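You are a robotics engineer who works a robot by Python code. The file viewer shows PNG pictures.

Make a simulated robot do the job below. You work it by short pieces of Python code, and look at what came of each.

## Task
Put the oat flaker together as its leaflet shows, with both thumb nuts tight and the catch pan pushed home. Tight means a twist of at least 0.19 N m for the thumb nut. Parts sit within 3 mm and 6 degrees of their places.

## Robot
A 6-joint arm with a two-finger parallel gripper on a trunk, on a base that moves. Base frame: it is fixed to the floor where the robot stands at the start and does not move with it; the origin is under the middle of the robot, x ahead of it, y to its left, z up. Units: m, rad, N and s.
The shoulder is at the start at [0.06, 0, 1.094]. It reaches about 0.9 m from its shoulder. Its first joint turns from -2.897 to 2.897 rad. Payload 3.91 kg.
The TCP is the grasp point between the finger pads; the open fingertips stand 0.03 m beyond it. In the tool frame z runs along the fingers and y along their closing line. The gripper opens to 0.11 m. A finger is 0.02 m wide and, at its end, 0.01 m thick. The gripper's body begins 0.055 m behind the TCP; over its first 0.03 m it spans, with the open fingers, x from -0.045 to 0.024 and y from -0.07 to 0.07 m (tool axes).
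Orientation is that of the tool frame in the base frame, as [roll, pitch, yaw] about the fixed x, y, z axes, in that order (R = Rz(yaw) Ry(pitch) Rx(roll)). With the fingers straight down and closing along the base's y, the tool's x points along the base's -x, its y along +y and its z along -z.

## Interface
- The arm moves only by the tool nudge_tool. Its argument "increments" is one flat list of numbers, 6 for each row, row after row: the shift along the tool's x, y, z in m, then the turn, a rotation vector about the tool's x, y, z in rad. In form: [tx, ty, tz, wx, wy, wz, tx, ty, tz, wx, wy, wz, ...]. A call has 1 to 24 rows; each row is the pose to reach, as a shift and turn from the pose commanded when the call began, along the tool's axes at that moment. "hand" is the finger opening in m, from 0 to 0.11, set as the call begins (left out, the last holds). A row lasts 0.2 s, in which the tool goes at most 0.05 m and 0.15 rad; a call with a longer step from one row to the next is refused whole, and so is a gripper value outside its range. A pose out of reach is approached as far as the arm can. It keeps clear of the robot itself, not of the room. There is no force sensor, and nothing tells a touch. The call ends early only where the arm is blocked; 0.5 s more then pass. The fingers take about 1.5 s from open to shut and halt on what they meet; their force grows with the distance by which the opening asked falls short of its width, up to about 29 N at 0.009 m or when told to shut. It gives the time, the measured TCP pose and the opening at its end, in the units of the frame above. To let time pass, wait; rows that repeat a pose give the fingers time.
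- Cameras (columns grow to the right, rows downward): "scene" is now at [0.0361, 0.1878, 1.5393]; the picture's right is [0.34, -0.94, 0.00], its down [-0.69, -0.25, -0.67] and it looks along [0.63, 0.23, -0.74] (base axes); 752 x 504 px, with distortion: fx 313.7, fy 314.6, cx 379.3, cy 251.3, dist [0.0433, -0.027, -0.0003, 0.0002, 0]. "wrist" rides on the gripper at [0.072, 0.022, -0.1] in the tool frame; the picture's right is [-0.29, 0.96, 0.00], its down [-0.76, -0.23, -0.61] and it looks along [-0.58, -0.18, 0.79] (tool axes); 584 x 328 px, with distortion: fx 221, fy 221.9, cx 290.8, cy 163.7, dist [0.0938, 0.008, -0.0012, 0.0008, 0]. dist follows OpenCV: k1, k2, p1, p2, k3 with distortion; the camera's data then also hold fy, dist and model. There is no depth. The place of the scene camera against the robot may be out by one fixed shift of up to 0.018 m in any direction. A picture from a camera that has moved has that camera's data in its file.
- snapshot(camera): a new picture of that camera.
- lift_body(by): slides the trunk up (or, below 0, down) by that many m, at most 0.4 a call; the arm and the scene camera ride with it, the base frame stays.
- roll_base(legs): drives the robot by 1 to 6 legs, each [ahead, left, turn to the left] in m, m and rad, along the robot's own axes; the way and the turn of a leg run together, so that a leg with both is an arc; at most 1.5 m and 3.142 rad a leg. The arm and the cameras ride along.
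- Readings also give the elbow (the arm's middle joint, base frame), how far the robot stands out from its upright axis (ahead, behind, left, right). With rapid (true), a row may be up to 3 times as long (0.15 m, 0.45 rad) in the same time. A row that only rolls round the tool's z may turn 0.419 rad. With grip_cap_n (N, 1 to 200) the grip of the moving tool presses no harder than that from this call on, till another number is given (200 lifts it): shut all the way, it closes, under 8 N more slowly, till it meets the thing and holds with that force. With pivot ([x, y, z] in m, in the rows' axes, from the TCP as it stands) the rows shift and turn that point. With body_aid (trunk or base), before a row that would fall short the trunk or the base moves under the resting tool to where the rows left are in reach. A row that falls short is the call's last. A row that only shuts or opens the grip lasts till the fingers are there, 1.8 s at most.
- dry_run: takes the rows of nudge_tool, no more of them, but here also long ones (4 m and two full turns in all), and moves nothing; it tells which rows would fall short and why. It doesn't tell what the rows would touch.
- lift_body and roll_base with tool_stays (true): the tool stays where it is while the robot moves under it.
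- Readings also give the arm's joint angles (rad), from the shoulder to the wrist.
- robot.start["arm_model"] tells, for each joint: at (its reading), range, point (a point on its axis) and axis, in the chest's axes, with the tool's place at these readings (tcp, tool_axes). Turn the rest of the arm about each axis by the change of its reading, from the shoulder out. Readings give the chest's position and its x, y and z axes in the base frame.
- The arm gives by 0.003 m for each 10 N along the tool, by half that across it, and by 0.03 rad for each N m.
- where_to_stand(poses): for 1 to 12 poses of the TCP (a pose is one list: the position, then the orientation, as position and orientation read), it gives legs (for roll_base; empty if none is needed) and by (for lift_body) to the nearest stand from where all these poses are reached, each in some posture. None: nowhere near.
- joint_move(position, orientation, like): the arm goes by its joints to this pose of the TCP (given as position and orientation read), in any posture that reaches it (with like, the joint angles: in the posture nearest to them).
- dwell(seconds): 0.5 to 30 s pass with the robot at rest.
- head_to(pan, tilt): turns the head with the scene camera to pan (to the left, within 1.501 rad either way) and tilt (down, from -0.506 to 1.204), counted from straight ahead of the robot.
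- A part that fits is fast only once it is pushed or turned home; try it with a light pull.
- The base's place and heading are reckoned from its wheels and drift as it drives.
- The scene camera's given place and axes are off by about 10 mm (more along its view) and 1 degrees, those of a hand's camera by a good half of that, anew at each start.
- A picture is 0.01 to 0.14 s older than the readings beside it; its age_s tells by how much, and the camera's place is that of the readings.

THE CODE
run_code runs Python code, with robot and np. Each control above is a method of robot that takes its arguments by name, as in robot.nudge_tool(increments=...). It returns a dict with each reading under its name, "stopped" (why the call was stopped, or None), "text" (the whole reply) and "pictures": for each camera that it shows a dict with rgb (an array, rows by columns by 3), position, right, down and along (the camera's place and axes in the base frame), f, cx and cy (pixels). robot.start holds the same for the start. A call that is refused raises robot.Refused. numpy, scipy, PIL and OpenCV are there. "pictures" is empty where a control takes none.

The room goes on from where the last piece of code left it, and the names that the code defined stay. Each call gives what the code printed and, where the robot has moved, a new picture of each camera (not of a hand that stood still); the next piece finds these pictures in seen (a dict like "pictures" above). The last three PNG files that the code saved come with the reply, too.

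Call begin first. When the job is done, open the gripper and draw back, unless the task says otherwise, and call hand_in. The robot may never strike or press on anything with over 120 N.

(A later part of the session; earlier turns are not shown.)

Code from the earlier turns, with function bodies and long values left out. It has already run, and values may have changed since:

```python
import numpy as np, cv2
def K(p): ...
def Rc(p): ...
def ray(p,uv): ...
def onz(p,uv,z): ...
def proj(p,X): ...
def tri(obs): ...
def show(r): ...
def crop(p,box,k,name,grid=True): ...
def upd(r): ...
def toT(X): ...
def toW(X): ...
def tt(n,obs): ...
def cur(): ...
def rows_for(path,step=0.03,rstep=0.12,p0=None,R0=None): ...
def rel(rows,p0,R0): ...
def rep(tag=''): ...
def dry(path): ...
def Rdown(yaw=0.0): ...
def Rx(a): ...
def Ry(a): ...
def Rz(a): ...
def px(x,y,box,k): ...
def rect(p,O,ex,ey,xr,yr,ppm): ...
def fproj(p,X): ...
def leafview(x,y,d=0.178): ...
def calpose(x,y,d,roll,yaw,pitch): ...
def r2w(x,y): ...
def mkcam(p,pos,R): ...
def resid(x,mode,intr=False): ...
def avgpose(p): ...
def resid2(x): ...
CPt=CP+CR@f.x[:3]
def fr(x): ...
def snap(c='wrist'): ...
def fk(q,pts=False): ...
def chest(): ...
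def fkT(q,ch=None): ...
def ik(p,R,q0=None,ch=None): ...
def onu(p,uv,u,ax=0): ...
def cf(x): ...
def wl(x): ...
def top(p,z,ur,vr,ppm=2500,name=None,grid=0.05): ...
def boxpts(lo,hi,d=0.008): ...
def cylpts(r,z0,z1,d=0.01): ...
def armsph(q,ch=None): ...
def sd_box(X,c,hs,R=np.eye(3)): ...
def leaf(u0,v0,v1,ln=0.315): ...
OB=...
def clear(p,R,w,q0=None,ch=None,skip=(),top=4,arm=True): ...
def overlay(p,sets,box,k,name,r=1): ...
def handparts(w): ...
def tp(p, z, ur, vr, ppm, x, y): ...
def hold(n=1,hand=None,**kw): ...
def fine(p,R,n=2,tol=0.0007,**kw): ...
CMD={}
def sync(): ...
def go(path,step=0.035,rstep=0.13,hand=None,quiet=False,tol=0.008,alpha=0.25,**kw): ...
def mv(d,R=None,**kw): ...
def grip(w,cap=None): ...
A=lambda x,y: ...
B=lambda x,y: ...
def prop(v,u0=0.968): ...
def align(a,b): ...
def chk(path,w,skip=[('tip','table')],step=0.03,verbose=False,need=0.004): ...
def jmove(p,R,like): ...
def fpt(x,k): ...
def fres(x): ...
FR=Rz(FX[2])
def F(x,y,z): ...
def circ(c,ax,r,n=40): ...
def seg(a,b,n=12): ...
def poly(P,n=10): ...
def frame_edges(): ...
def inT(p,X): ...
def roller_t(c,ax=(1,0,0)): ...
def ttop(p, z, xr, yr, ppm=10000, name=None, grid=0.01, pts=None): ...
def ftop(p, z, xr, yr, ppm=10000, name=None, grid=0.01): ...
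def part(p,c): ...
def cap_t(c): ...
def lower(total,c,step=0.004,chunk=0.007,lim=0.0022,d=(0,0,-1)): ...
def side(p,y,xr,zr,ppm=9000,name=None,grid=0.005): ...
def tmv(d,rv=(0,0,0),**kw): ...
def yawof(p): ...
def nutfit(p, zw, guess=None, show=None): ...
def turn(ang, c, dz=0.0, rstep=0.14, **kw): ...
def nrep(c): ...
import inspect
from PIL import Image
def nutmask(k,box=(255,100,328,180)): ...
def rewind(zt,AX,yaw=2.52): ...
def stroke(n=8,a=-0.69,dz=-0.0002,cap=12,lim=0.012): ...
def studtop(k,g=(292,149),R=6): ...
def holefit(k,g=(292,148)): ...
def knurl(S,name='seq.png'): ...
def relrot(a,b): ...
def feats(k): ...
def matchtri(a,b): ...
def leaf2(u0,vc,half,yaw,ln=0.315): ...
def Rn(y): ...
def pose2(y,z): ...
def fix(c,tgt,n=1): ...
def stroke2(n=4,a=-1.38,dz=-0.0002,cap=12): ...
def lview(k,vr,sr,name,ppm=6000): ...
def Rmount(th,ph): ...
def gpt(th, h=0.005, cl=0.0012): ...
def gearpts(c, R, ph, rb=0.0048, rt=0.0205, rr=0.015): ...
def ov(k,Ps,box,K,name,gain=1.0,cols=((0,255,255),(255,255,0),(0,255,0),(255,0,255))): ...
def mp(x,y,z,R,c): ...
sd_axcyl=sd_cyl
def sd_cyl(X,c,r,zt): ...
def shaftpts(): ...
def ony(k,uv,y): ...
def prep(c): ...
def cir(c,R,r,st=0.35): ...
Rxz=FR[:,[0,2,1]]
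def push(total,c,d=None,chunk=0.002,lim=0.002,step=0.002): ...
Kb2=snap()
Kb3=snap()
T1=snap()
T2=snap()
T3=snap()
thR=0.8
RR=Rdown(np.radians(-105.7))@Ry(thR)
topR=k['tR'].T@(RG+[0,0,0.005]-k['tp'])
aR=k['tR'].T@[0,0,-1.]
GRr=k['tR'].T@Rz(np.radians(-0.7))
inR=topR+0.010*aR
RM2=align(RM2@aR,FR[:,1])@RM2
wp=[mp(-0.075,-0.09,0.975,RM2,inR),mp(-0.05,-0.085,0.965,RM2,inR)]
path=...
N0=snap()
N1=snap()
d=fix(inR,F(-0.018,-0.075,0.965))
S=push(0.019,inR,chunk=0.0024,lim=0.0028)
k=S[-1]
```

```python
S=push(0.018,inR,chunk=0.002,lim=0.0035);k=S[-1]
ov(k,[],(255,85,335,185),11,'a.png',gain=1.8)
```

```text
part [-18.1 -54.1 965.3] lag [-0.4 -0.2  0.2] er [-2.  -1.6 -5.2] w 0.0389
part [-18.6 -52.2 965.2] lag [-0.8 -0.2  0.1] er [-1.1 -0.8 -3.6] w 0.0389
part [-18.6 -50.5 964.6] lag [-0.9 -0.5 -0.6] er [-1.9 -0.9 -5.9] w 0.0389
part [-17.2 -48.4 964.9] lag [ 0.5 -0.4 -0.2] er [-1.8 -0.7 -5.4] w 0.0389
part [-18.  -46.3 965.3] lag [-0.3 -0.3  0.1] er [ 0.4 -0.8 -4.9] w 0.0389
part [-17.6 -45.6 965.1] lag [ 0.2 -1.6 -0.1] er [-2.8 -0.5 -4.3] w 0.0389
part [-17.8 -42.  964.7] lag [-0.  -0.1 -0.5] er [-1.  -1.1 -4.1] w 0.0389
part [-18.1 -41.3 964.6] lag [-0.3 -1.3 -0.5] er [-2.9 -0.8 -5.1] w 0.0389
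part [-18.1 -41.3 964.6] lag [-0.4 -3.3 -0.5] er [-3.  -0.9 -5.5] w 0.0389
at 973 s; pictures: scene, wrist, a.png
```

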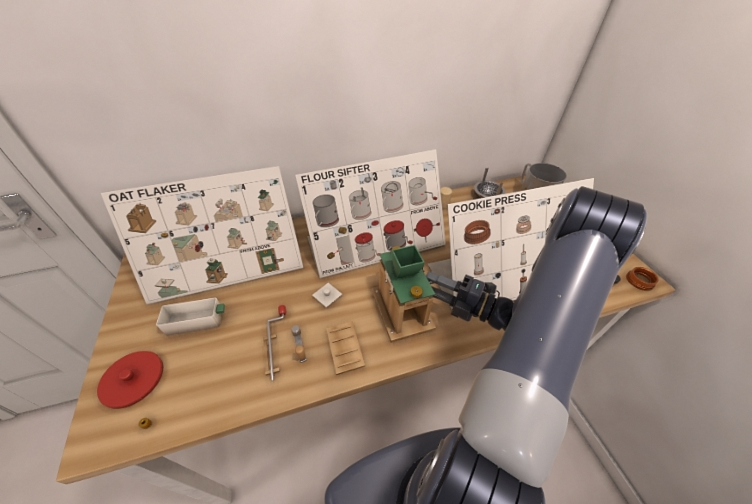

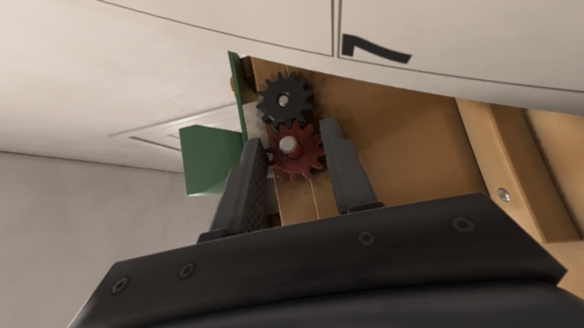

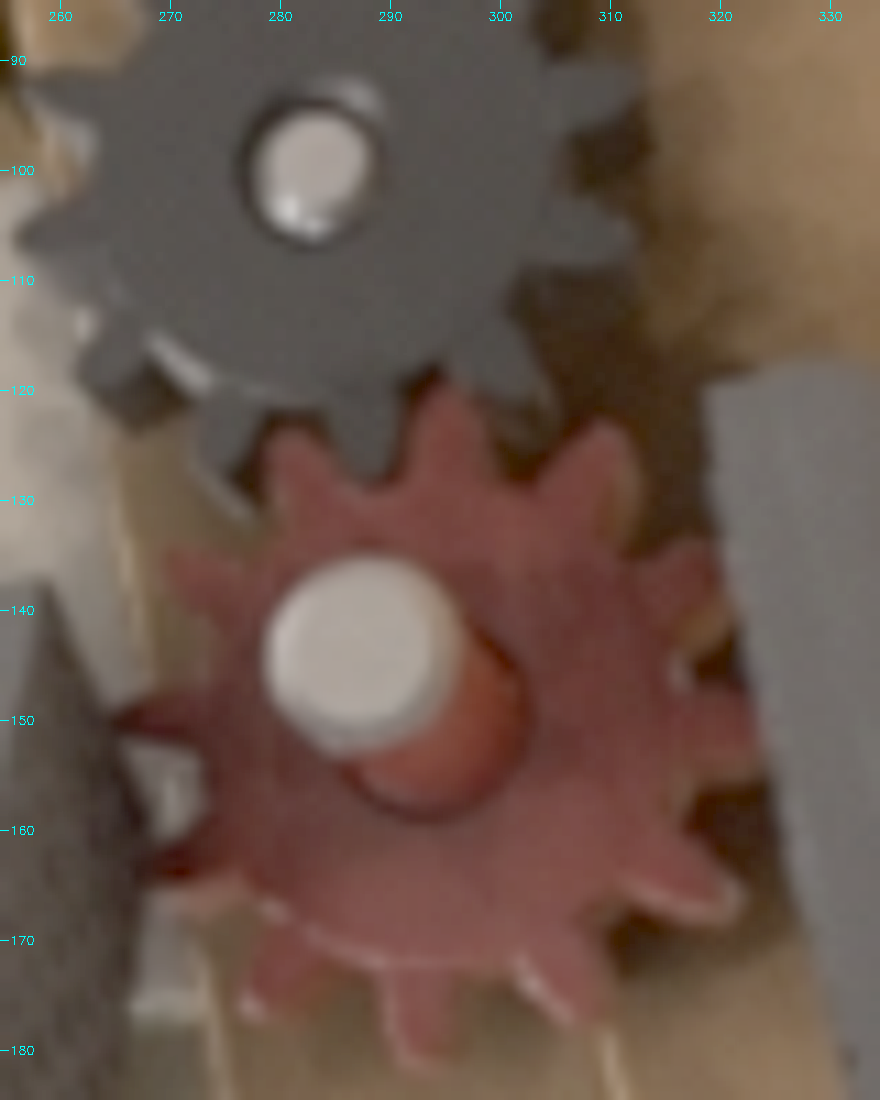

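```python
S=[]
for dy in (0.0012,-0.004,-0.002,-0.0015,-0.0012,-0.001):
    mv(FR[:,1]*dy,quiet=True);S.append(prep(inR))
Image.fromarray(np.hstack([ov(s,[],(272,125,312,165),6,None,gain=1.6) for s in S])).save('a.png')
```

```text
part [-18.1 -41.2 964.7] lag [-0.4 -4.5 -0.4] er [-3.1 -0.9 -5.7] w 0.0389
part [-18.1 -41.2 964.6] lag [-0.4 -0.5 -0.5] er [-2.8 -0.6 -3.9] w 0.0389
part [-18.1 -41.3 964.6] lag [-0.3  1.4 -0.5] er [-2.8 -0.4 -3.4] w 0.0389
part [-18.  -42.7 964.3] lag [-0.2  1.5 -0.8] er [-3.2  0.1 -2.8] w 0.0389
part [-17.6 -44.3 963.7] lag [ 0.3  1.1 -1.5] er [-1.7 -0.3 -0.4] w 0.0389
part [-17.6 -44.2 963.6] lag [ 0.3  2.1 -1.5] er [-1.6 -0.3 -0.3] w 0.0389
at 976 s; pictures: scene, wrist, a.png
```

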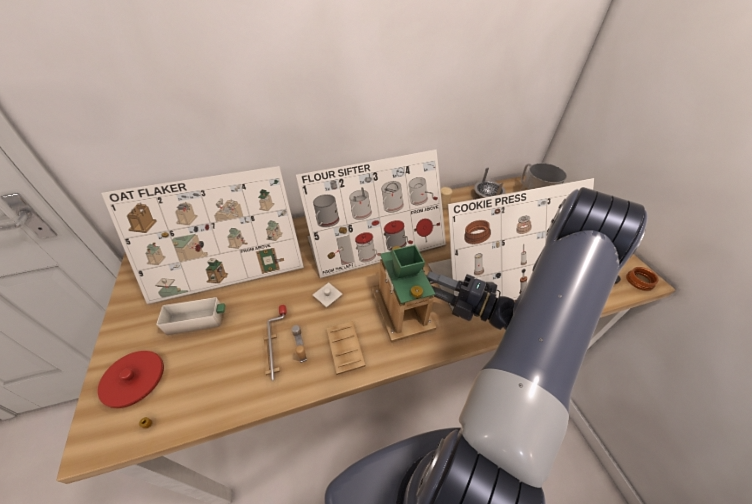

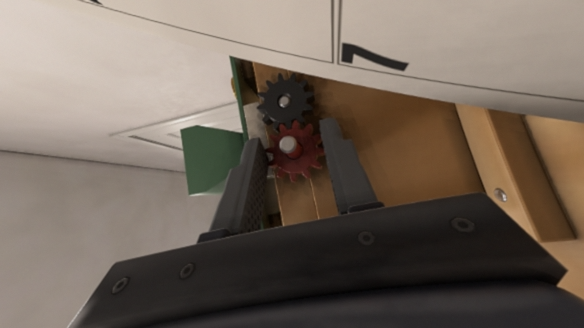

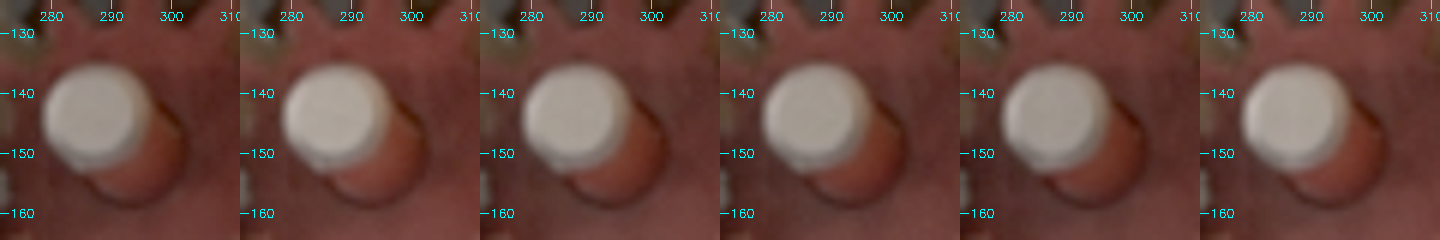

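```python
mv(FR[:,1]*0.0042+[0,0,0.0004],quiet=True,step=0.002);k=prep(inR)
grip(0.052);k=prep(inR)
OB['rgear']=lambda X:sd_axcyl(X,F(-0.018,-0.048,0.965),FR[:,1],0.0205,0.005)
p0=CMD['p'];path=[(p0-FR[:,1]*0.008,RM2),(p0-FR[:,1]*0.008-RM2[:,2]*0.035,RM2),(p0-FR[:,1]*0.008-RM2[:,2]*0.08,RM2)]
chk(path,0.052,skip=[('tip','frame')],need=0.004,step=0.008);go(path[:2],step=0.01);Kr2=snap();go(path[2:]);Kr3=snap()
for i,k in enumerate((Kr2,Kr3)):
    uv=fproj(k,F(0.0,-0.055,0.9655))[0].astype(int);ov(k,[gearpts(F(0.0175,-0.053,0.965),Rxz,np.radians(-1)),gearpts(F(-0.018,-0.053,0.965),Rxz,np.radians(15.5),rb=0.0058),cir(F(-0.018,-0.0725,0.965),Rxz,0.005)],(uv[0]-45,uv[1]-50,uv[0]+45,uv[1]+55),10,'v%d.png'%i,gain=1.5)
print((ony(Kr2,fproj(Kr2,F(-0.018,-0.0725,0.965))[0],-0.0725)*1000))
```

```text
part [-17.9 -43.3 965. ] lag [-0.1 -1.1 -0.5] er [-2.8 -0.3 -1.8] w 0.0389
grip 0.0519 None
part [-17.2 -42.3 964.6] lag [ 0.6 -0.1 -0.9] er [-1.9  0.  -2.6] w 0.0519
worst ([(0.005, 'tip', 'rgear'), (0.017, 'cam', 'cookie')], array([ 0.735, -0.46 ,  0.965]), array([0.9 , 1.22, 0.  , 1.61, 1.48, 1.6 , 1.87])) end q [1.09 1.24 0.   1.56 1.3  1.67 1.9 ]
e(mm)[-0.4  0.2 -0.9] er(mrad)[-2  0 -3] t 979.8 p [ 0.7098 -0.4839  0.9643] z [0.721 0.692 0.005] y [ 0.01  -0.004 -1.   ] w 0.0519 q [0.98 1.23 0.   1.59 1.4  1.63 1.88] 
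e(mm)[0.9 0.9 1.6] er(mrad)[-2  0 -3] t 980.6 p [ 0.6787 -0.5143  0.9665] z [0.721 0.692 0.005] y [ 0.01  -0.004 -1.   ] w 0.0519 q [1.09 1.23 0.   1.56 1.31 1.67 1.9 ] 
[-18.  -72.5 965. ]
at 981 s; pictures: scene, wrist, v0.png, v1.png
```

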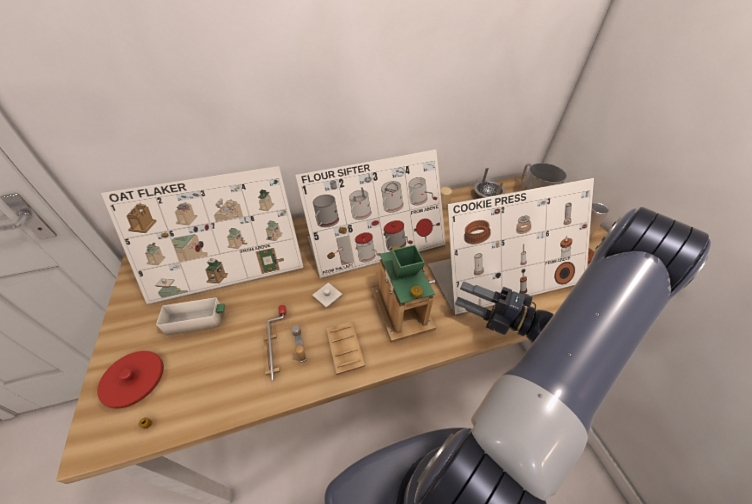

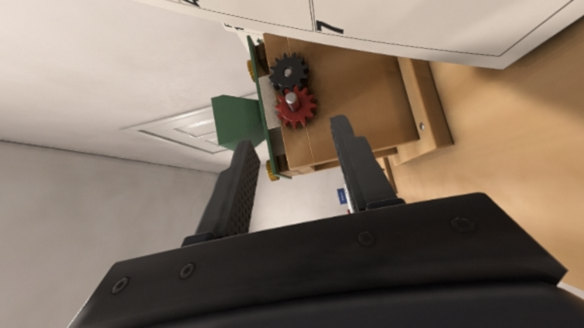

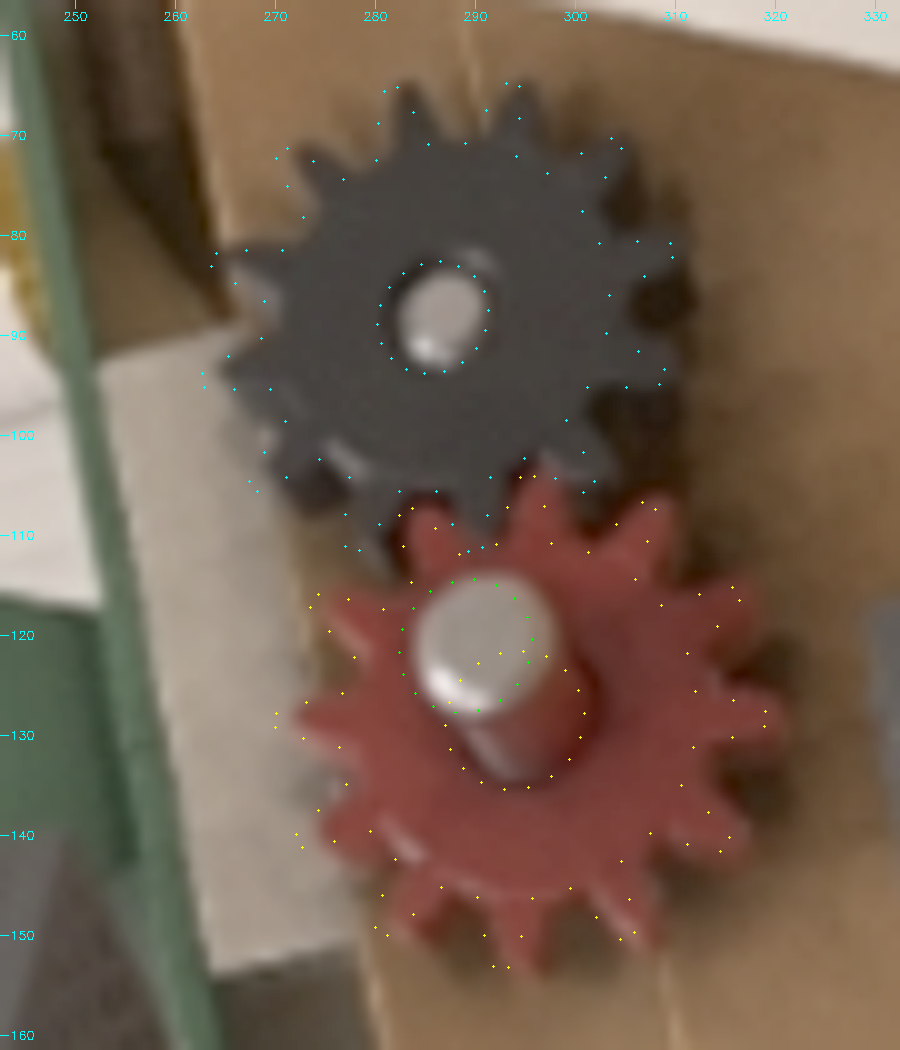

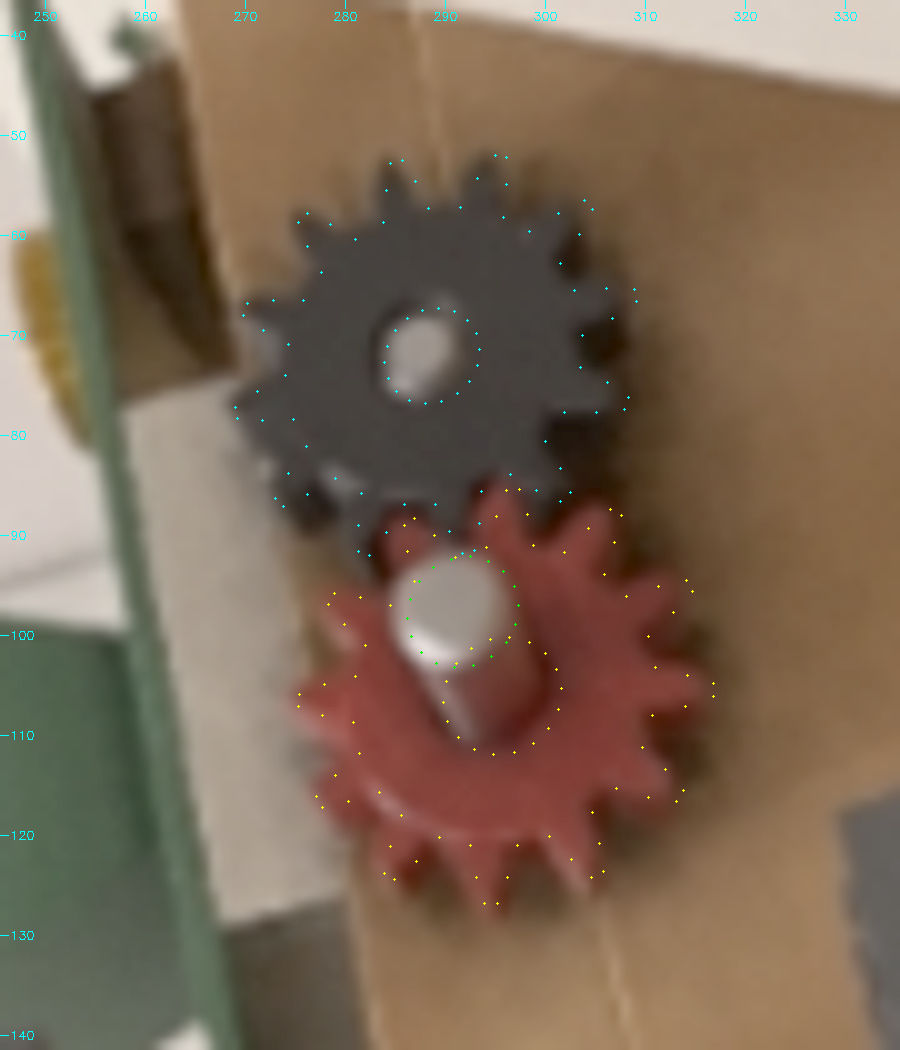

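```python
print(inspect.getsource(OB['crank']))
Rs=Rdown(-1.57)
path=[(np.array([0.66,-0.52,1.06]),RM2),(np.array([0.66,-0.42,1.14]),Rdown(-1.9)@Ry(0.4)),(np.array([0.72,-0.16,1.10]),Rs),(np.array([0.745,-0.085,0.965]),Rs)]
chk(path,0.11,need=0.02);go(path,hand=0.11);C1=snap()
R=Rx(-0.75)@Rs;cam=np.array([0.745,0.065,0.925]);p=cam-R@CPt;print(p)
path=[(np.array([0.745,-0.03,1.0]),Rs),(p+[0,0,0.04],R),(p,R)];chk(path,0.11,need=0.012)
top(C1,0.872,(0.68,0.81),(-0.14,-0.05),8000,'a.png')
```

```text
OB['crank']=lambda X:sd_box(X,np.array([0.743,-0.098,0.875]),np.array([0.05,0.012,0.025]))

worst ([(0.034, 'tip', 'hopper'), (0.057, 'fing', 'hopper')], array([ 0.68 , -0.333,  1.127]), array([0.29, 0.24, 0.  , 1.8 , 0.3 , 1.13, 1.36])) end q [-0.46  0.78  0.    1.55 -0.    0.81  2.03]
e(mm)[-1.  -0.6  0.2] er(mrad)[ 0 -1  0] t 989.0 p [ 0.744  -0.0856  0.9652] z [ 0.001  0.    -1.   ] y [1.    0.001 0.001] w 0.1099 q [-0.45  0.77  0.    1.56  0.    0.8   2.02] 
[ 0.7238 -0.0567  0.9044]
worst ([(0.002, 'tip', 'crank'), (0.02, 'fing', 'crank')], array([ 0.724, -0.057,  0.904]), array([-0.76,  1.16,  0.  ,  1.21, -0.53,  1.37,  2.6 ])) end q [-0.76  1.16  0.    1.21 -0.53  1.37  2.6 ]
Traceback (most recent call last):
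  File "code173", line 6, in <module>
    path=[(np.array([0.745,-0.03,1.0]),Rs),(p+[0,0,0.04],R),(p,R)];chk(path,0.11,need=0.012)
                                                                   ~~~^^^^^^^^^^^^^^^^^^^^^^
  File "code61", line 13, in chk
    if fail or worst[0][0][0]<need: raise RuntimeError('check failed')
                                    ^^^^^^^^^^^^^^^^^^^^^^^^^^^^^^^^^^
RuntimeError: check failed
at 989 s; pictures: scene, wrist
```

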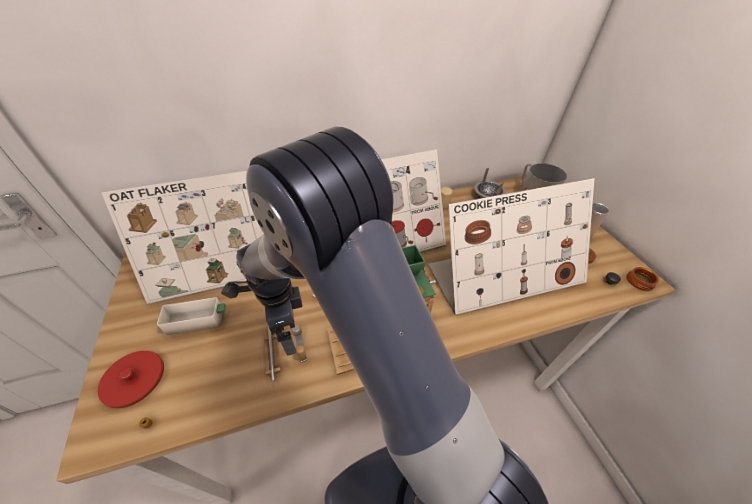

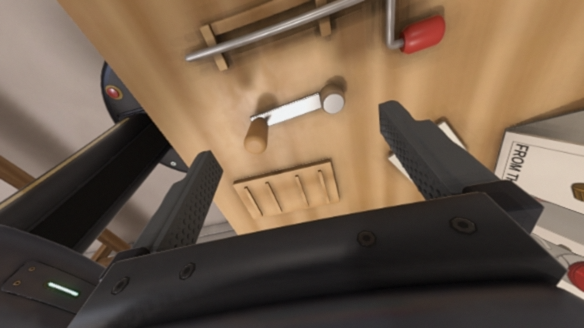

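```python
top(C1,0.872,(0.68,0.81),(-0.14,-0.05),8000,'a.png')
R=Rx(-1.05)@Rs;cam=np.array([0.745,0.075,0.915]);p=cam-R@CPt;print(p)
path=[(np.array([0.745,-0.03,1.0]),Rs),(p+[0,0,0.05],R),(p,R)];chk(path,0.11,need=0.012);go(path);C2=snap()
im=rect(C2,np.array([0.745,-0.095,0.87]),np.array([1.,0,0]),np.array([0,0,1.]),(-0.065,0.065),(-0.03,0.04),10000).copy()
for z in np.arange(0.85,0.905,0.01):
    Y=int((0.91-z)*10000);cv2.line(im,(0,Y),(30,Y),(0,255,255));cv2.putText(im,'%.3f'%z,(32,Y+4),0,0.45,(0,255,255))
Image.fromarray(im).save('b.png')
```

```text
[ 0.7238 -0.0473  0.9313]
worst ([(0.02, 'tip', 'crank'), (0.044, 'cam', 'table')], array([ 0.724, -0.047,  0.931]), array([-0.82,  1.27,  0.  ,  1.03, -0.64,  1.71,  2.6 ])) end q [-0.82  1.27  0.    1.03 -0.64  1.71  2.6 ]
e(mm)[-0.4  1.7 -0.7] er(mrad)[ 2 -4 -1] t 992.2 p [ 0.7234 -0.0456  0.9306] z [ 0.002 -0.866 -0.499] y [ 1.    -0.     0.004] w 0.1099 q [-0.82  1.26  0.    1.04 -0.64  1.71  2.61]
at 992 s; pictures: scene, wrist, a.png, b.png
```

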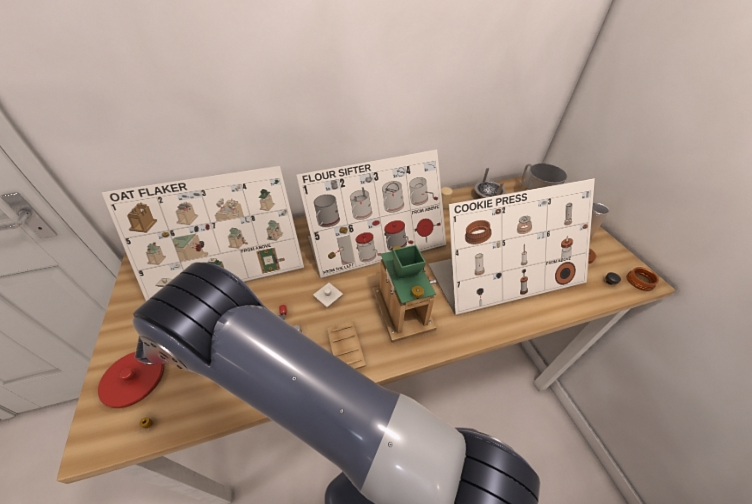

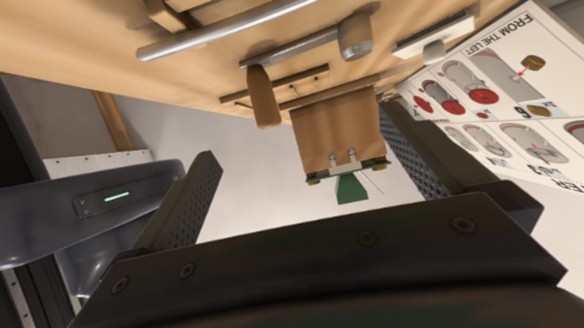

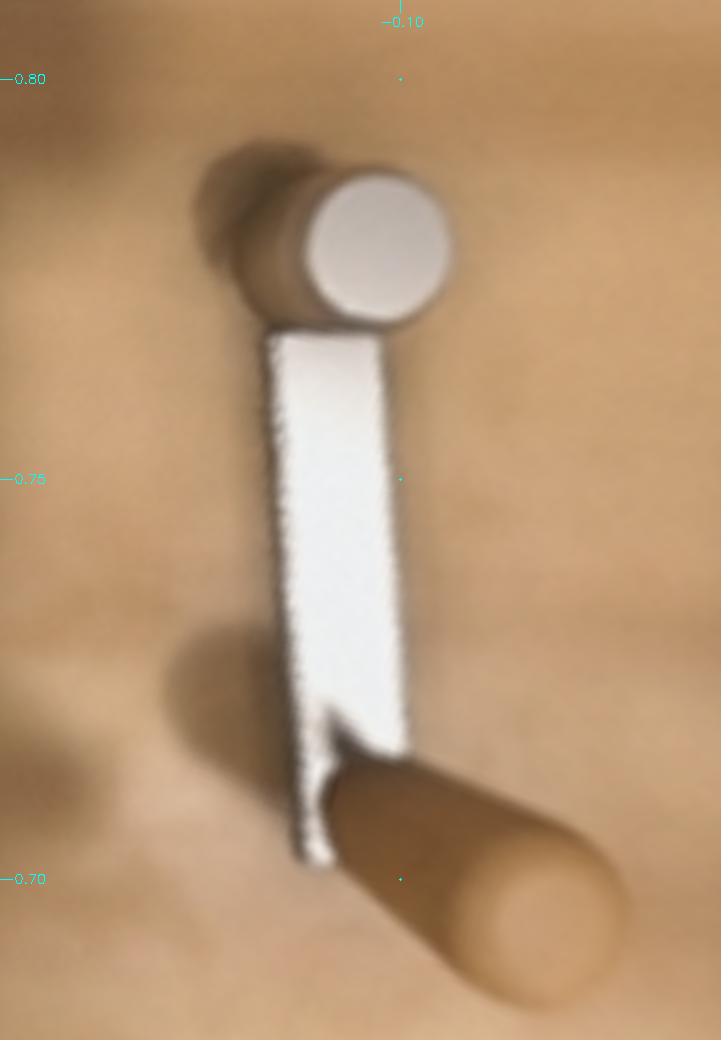

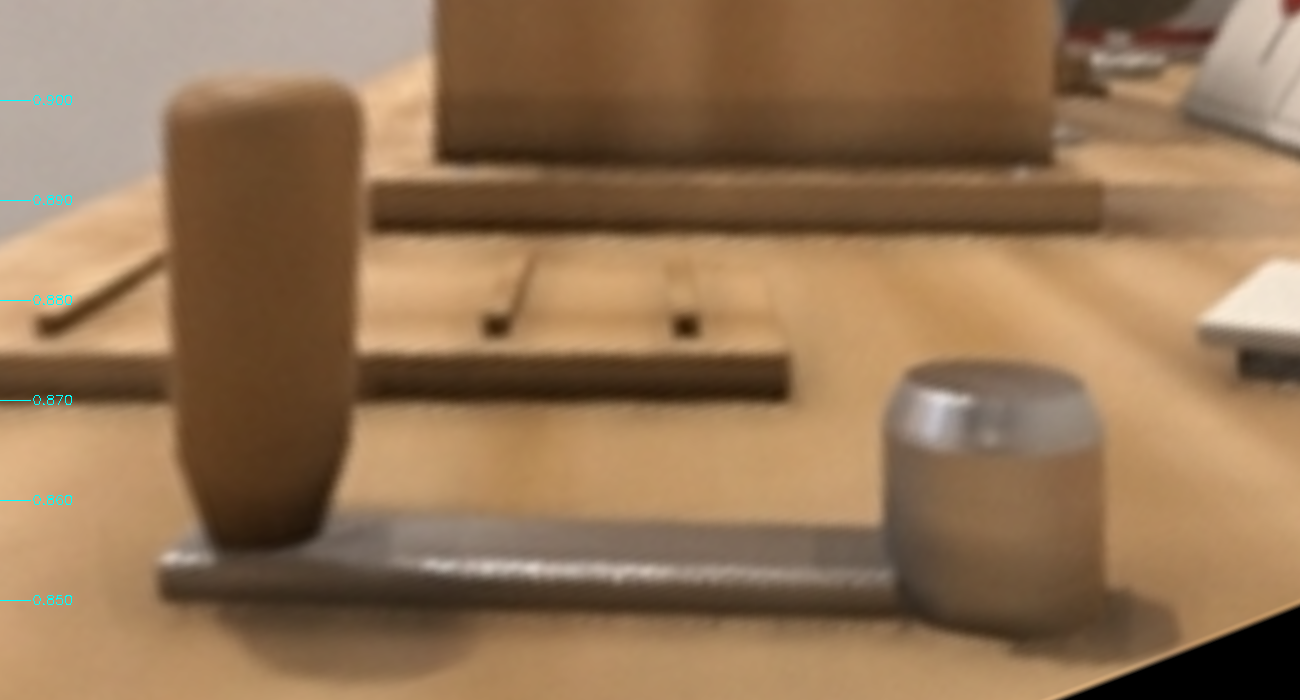

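```python
HC=np.array([0.7788,-0.0973,0.8495]);aang=np.radians(182.7);ad=np.array([np.cos(aang),np.sin(aang),0])
OB['crank']=lambda X:np.minimum(np.minimum(sd_cyl(X,HC,0.011,0.872),sd_cyl(X,HC+ad*0.072,0.01,0.903)),sd_box(X,HC+ad*0.045+[0,0,0.002],np.array([0.04,0.008,0.003]),Rz(aang)))
thC=0.82;aC0=np.array([-np.sin(thC),0,np.cos(thC)]);inC0=np.array([-0.01,0,0.029])+aC0*0.007
RC=Rdown(np.radians(92.7))@Ry(thC);pC=HC-RC@inC0;print(RC.T@ad)
print(clear(pC,RC,0.036,top=5,q0=np.array([-0.6,1.2,0,1.2,-0.8,1.3,-0.9])))
def crankpts(inn,a,d):
    P=[];e=np.cross(a,d);B=np.c_[d,e]
    for h,r,o in ((0,0.011,0),(0.0185,0.011,0),(0.0225,0.009,0),(0.052,0.0097,0.072),(0.035,0.0095,0.072),(0.015,0.009,0.072)):
        P+=[inn-a*h+d*o+B@[r*np.cos(t),r*np.sin(t)] for t in np.arange(0,6.28,0.3)]
    P+=[inn-a*h+d*s+e*t for s in np.arange(0.012,0.083,0.005) for t in (-0.0075,0.0075) for h in (0,0.005)]
    return np.array(P)
CP0=crankpts(inC0,aC0,np.array([0,1.,0]))
for ph,y in ((0.7,-0.085),(0.7,-0.078),(0.6,-0.078),(0.8,-0.078),(0.7,-0.056),(0.35,-0.056),(0,-0.056)):
    R=Rmount(thC,ph);p=F(-0.018,y,0.965)-R@inC0;X=p+CP0@R.T
    print(ph,y,clear(p,R,0.022,top=3,skip=['crank'],q0=np.array([.9,1,0,1.6,1.2,1.3,2.5])),sorted((round(float(f(X).min()),3),o) for o,f in OB.items() if o not in('crank','dshaft'))[:3])
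```

```text
[-0.  1. -0.]
([(0.002, 'tip', 'crank'), (0.008, 'tip', 'table'), (0.013, 'fing', 'crank'), (0.018, 'body', 'rknob'), (0.023, 'fing', 'rknob')], array([-0.68,  1.27,  0.  ,  1.07, -0.64,  1.4 , -0.63]), np.float64(0.0))
0.7 -0.085 ([(0.018, 'fing', 'cookie'), (0.018, 'tip', 'cookie'), (0.021, 'tip', 'dshaft')], array([0.89, 1.  , 0.  , 1.54, 1.13, 1.28, 2.71]), np.float64(0.0)) [(0.021, 'cookie'), (0.032, 'bgear'), (0.032, 'rgear')]
0.7 -0.078 ([(0.014, 'tip', 'dshaft'), (0.022, 'fing', 'cookie'), (0.023, 'tip', 'cookie')], array([0.88, 1.  , 0.  , 1.56, 1.14, 1.27, 2.7 ]), np.float64(0.0)) [(0.021, 'cookie'), (0.025, 'bgear'), (0.025, 'rgear')]
0.6 -0.078 ([(0.014, 'tip', 'dshaft'), (0.024, 'fing', 'cookie'), (0.024, 'tip', 'cookie')], array([0.9 , 1.02, 0.  , 1.57, 1.2 , 1.3 , 2.57]), np.float64(0.0)) [(0.014, 'cookie'), (0.025, 'bgear'), (0.025, 'rgear')]
0.8 -0.078 ([(0.014, 'tip', 'dshaft'), (0.02, 'fing', 'cookie'), (0.022, 'tip', 'cookie')], array([0.86, 0.98, 0.  , 1.54, 1.07, 1.25, 2.83]), np.float64(0.0)) [(0.025, 'bgear'), (0.025, 'rgear'), (0.028, 'cookie')]
0.7 -0.056 ([(0.006, 'tip', 'dshaft'), (0.01, 'tip', 'rgear'), (0.012, 'tip', 'bgear')], array([0.85, 0.98, 0.  , 1.62, 1.18, 1.24, 2.67]), np.float64(0.0)) [(0.003, 'rgear'), (0.005, 'bgear'), (0.013, 'frame')]
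0.35 -0.056 ([(0.006, 'tip', 'dshaft'), (0.01, 'tip', 'rgear'), (0.016, 'tip', 'bgear')], array([0.9 , 1.08, 0.  , 1.64, 1.37, 1.38, 2.24]), np.float64(0.0)) [(0.003, 'rgear'), (0.005, 'bgear'), (0.013, 'frame')]
0 -0.056 ([(0.005, 'tip', 'dshaft'), (0.01, 'tip', 'rgear'), (0.017, 'fing', 'dshaft')], array([0.92, 1.23, 0.  , 1.59, 1.48, 1.6 , 1.89]), np.float64(0.0)) [(0.003, 'rgear'), (0.005, 'bgear'), (0.013, 'frame')]
at 992 s; pictures: none, as the robot has not moved
```

```python
hi=np.array([0.76,-0.04,1.02])
path=[(CMD['p']+[0,0.01,0.06],CMD['R']),(hi,Rs),(hi,Rdown(0)),(hi,Rdown(1.62)),(pC+[0,0,0.08],RC),(pC+[0,0,0.03],RC)]
chk(path,0.05,need=0.012);go(path[:2]);go(path[2:],hand=0.036);k=snap();C3=k
CW=crankpts(HC,np.array([0,0,-1.]),ad)
ov(k,[CW],(270,110,430,195),8,'a.png')
```

```text
worst ([(0.02, 'tip', 'crank'), (0.025, 'fing', 'crank')], array([ 0.778, -0.083,  0.914]), array([-0.68,  1.21,  0.  ,  1.1 , -0.64,  1.43, -0.65])) end q [-0.68  1.21  0.    1.1  -0.64  1.43 -0.65]
e(mm)[-0.5  1.1  0.1] er(mrad)[0 2 0] t 994.9 p [ 0.7595 -0.0389  1.0201] z [-0.002 -0.    -1.   ] y [ 1.     0.001 -0.002] w 0.1099 q [-0.52  0.74  0.    1.4   0.    1.    2.09] 
e(mm)[-0.7  0.2 -0.1] er(mrad)[ 1  3 -3] t 1003.3 p [ 0.7774 -0.0827  0.9135] z [ 0.03  -0.73  -0.683] y [-0.999 -0.044  0.003] w 0.0353 q [-0.68  1.2   0.    1.1  -0.64  1.44 -0.65]
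at 1003 s; pictures: scene, wrist, a.png
```

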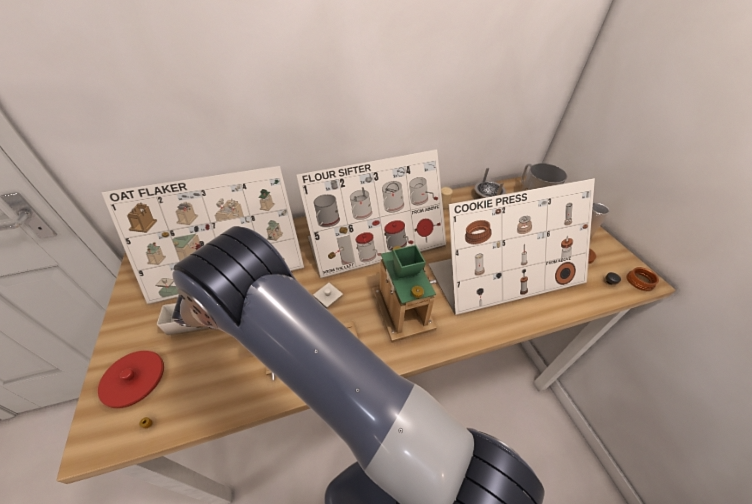

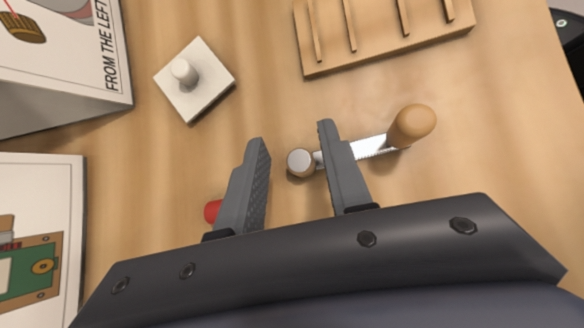

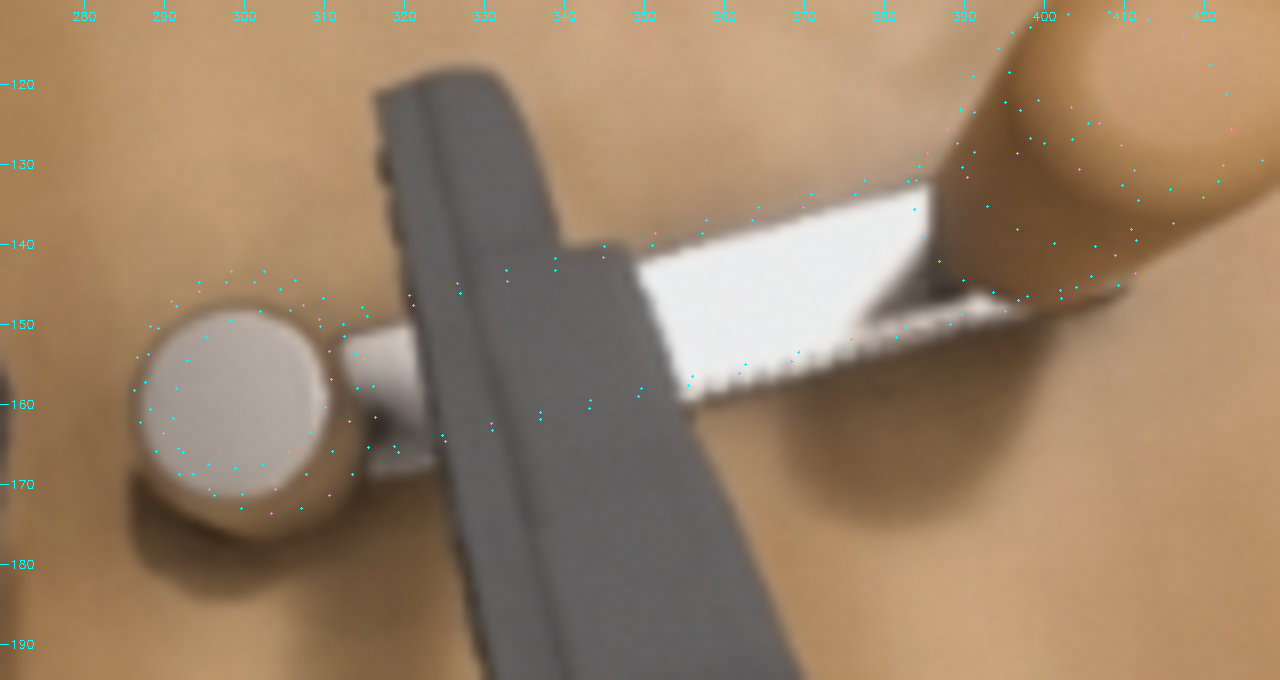

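```python
obs=[(C3,(298.7,160.0))]
for k,X in ((C1,(0.7788,-0.0973,0.872)),(T1,(1.02-587/2400,0.28-910/2400,0.859)),(T2,(1.02-588/2400,0.28-937/2400,0.859)),(T3,(1.02-577/2400,0.28-917/2400,0.859)),(C2,(0.745+(995-650)/1e4,-0.095,0.91-376/1e4))):
    obs.append((k,fproj(k,np.array(X))[0]))
X,r=tri(obs);print(X,r)
print(onz(C3,(298.7,160.0),X[2]))
```

```text
[ 0.7798 -0.0957  0.872 ] [array([-0.5, -1.5]), array([ 0.8, -2. ]), array([-0.8,  0.3]), array([-0.3, -0.1]), array([-0.9,  0.2]), array([ 0.1, -0.5])]
[ 0.7796 -0.0945  0.872 ]
at 1003 s; pictures: none, as the robot has not moved
```

```python
HC=np.array([0.7797,-0.0950,0.8495])
d=fix(inC0,HC+[0,0,0.012]);mv(d,step=0.007,quiet=True);d=fix(inC0,HC+[0,0,0.004]);mv(d,step=0.005,quiet=True)
d=fix(inC0,HC+[0,0,0.0003]);mv(d,step=0.003,quiet=True)
k=snap();C4=k;print(((inT(k,inC0)-HC)*1000).round(1),((k['tp']-CMD['p'])*1000).round(1))
ov(k,[crankpts(HC,np.array([0,0,-1.]),ad),crankpts(inT(k,inC0),k['tR']@aC0,k['tR'][:,1])[:63]],(250,105,350,185),12,'a.png')
```

```text
[-0.9  0.5 -0. ] [-0.3 -1.2  0.4]
at 1006 s; pictures: scene, wrist, a.png
```

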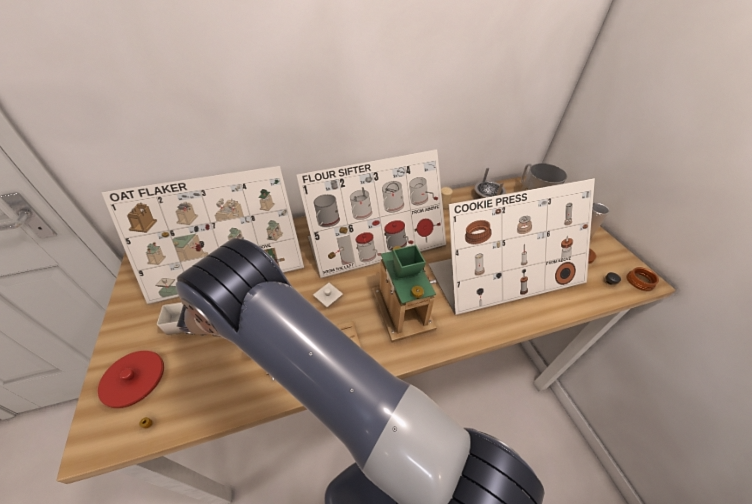

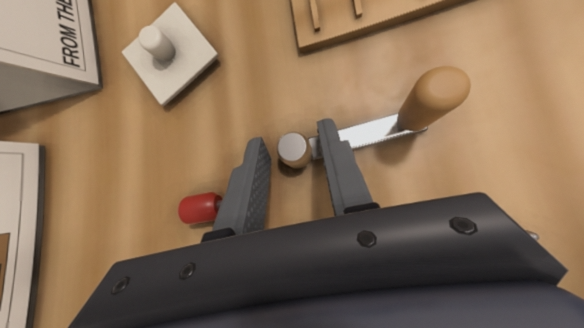

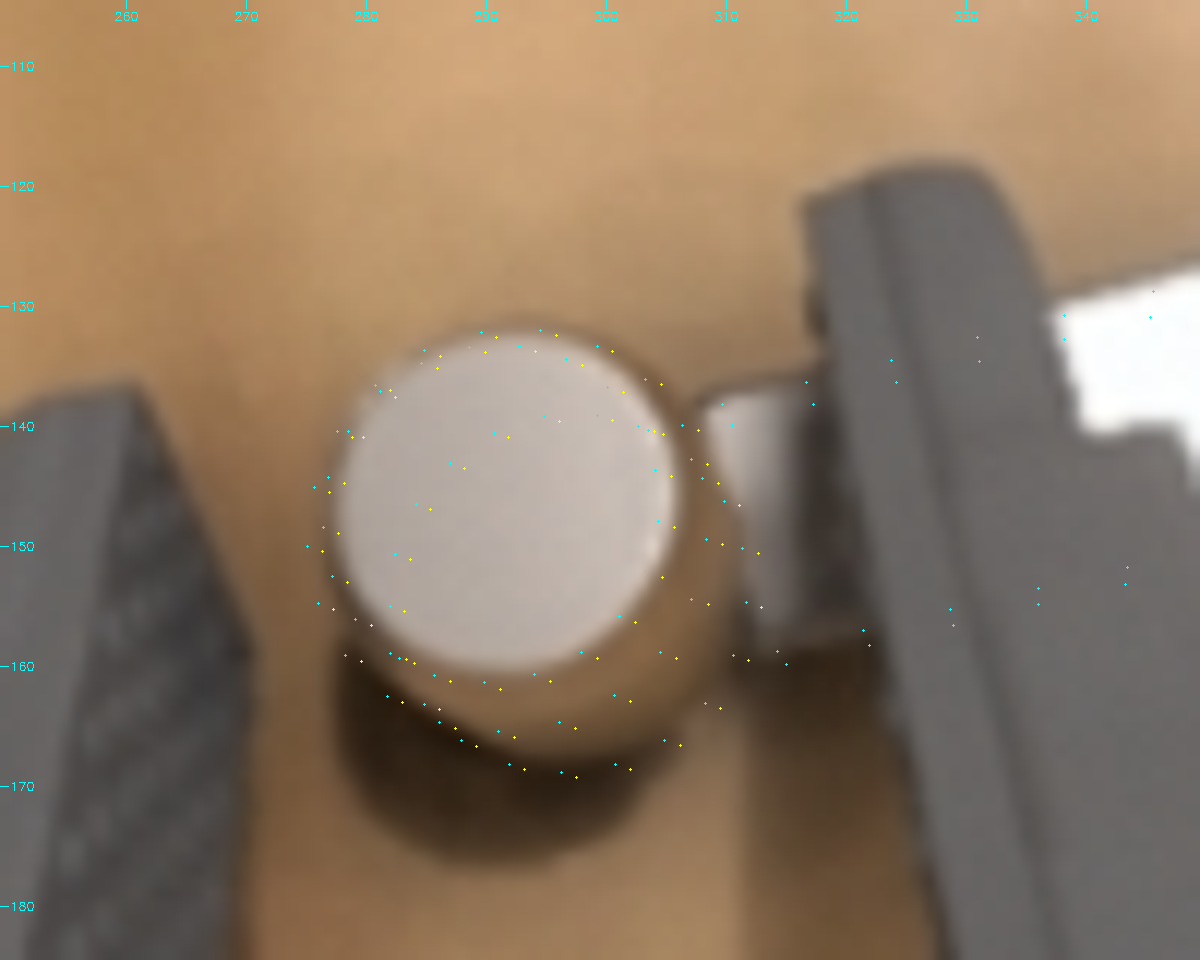

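```python
mv([0.0002,-0.0011,0],quiet=True);grip(0.0,cap=200);k=snap();C5=k;print(((inT(k,inC0)-HC)*1000).round(1))
aC=k['tR'].T@[0,0,-1.];dC=k['tR'].T@ad;print(aC,dC)
ov(k,[crankpts(inT(k,inC0),k['tR']@aC,k['tR']@dC)],(265,55,480,180),6,'a.png')
mv([0,0,0.03],step=0.008);k=snap();C6=k
ov(k,[crankpts(inT(k,inC0),k['tR']@aC,k['tR']@dC)],(265,55,480,180),6,'b.png')
ov(k,[crankpts(inT(k,inC0),k['tR']@aC,k['tR']@dC)],(265,122,325,178),16,'c.png')
```

```text
grip 0.0213 None
[0.6 0.3 0.3]
[-0.7313 -0.0036  0.682 ] [-0.0024  1.      0.0027]
e(mm)[-1.8 -0.4  0.1] er(mrad)[2 0 1] t 1009.1 p [ 0.7769 -0.0805  0.9133] z [ 0.034 -0.729 -0.684] y [-0.999 -0.048  0.001] w 0.0213 q [-0.68  1.21  0.    1.09 -0.64  1.44 -0.66]
at 1009 s; pictures: scene, wrist, a.png, b.png, c.png
```

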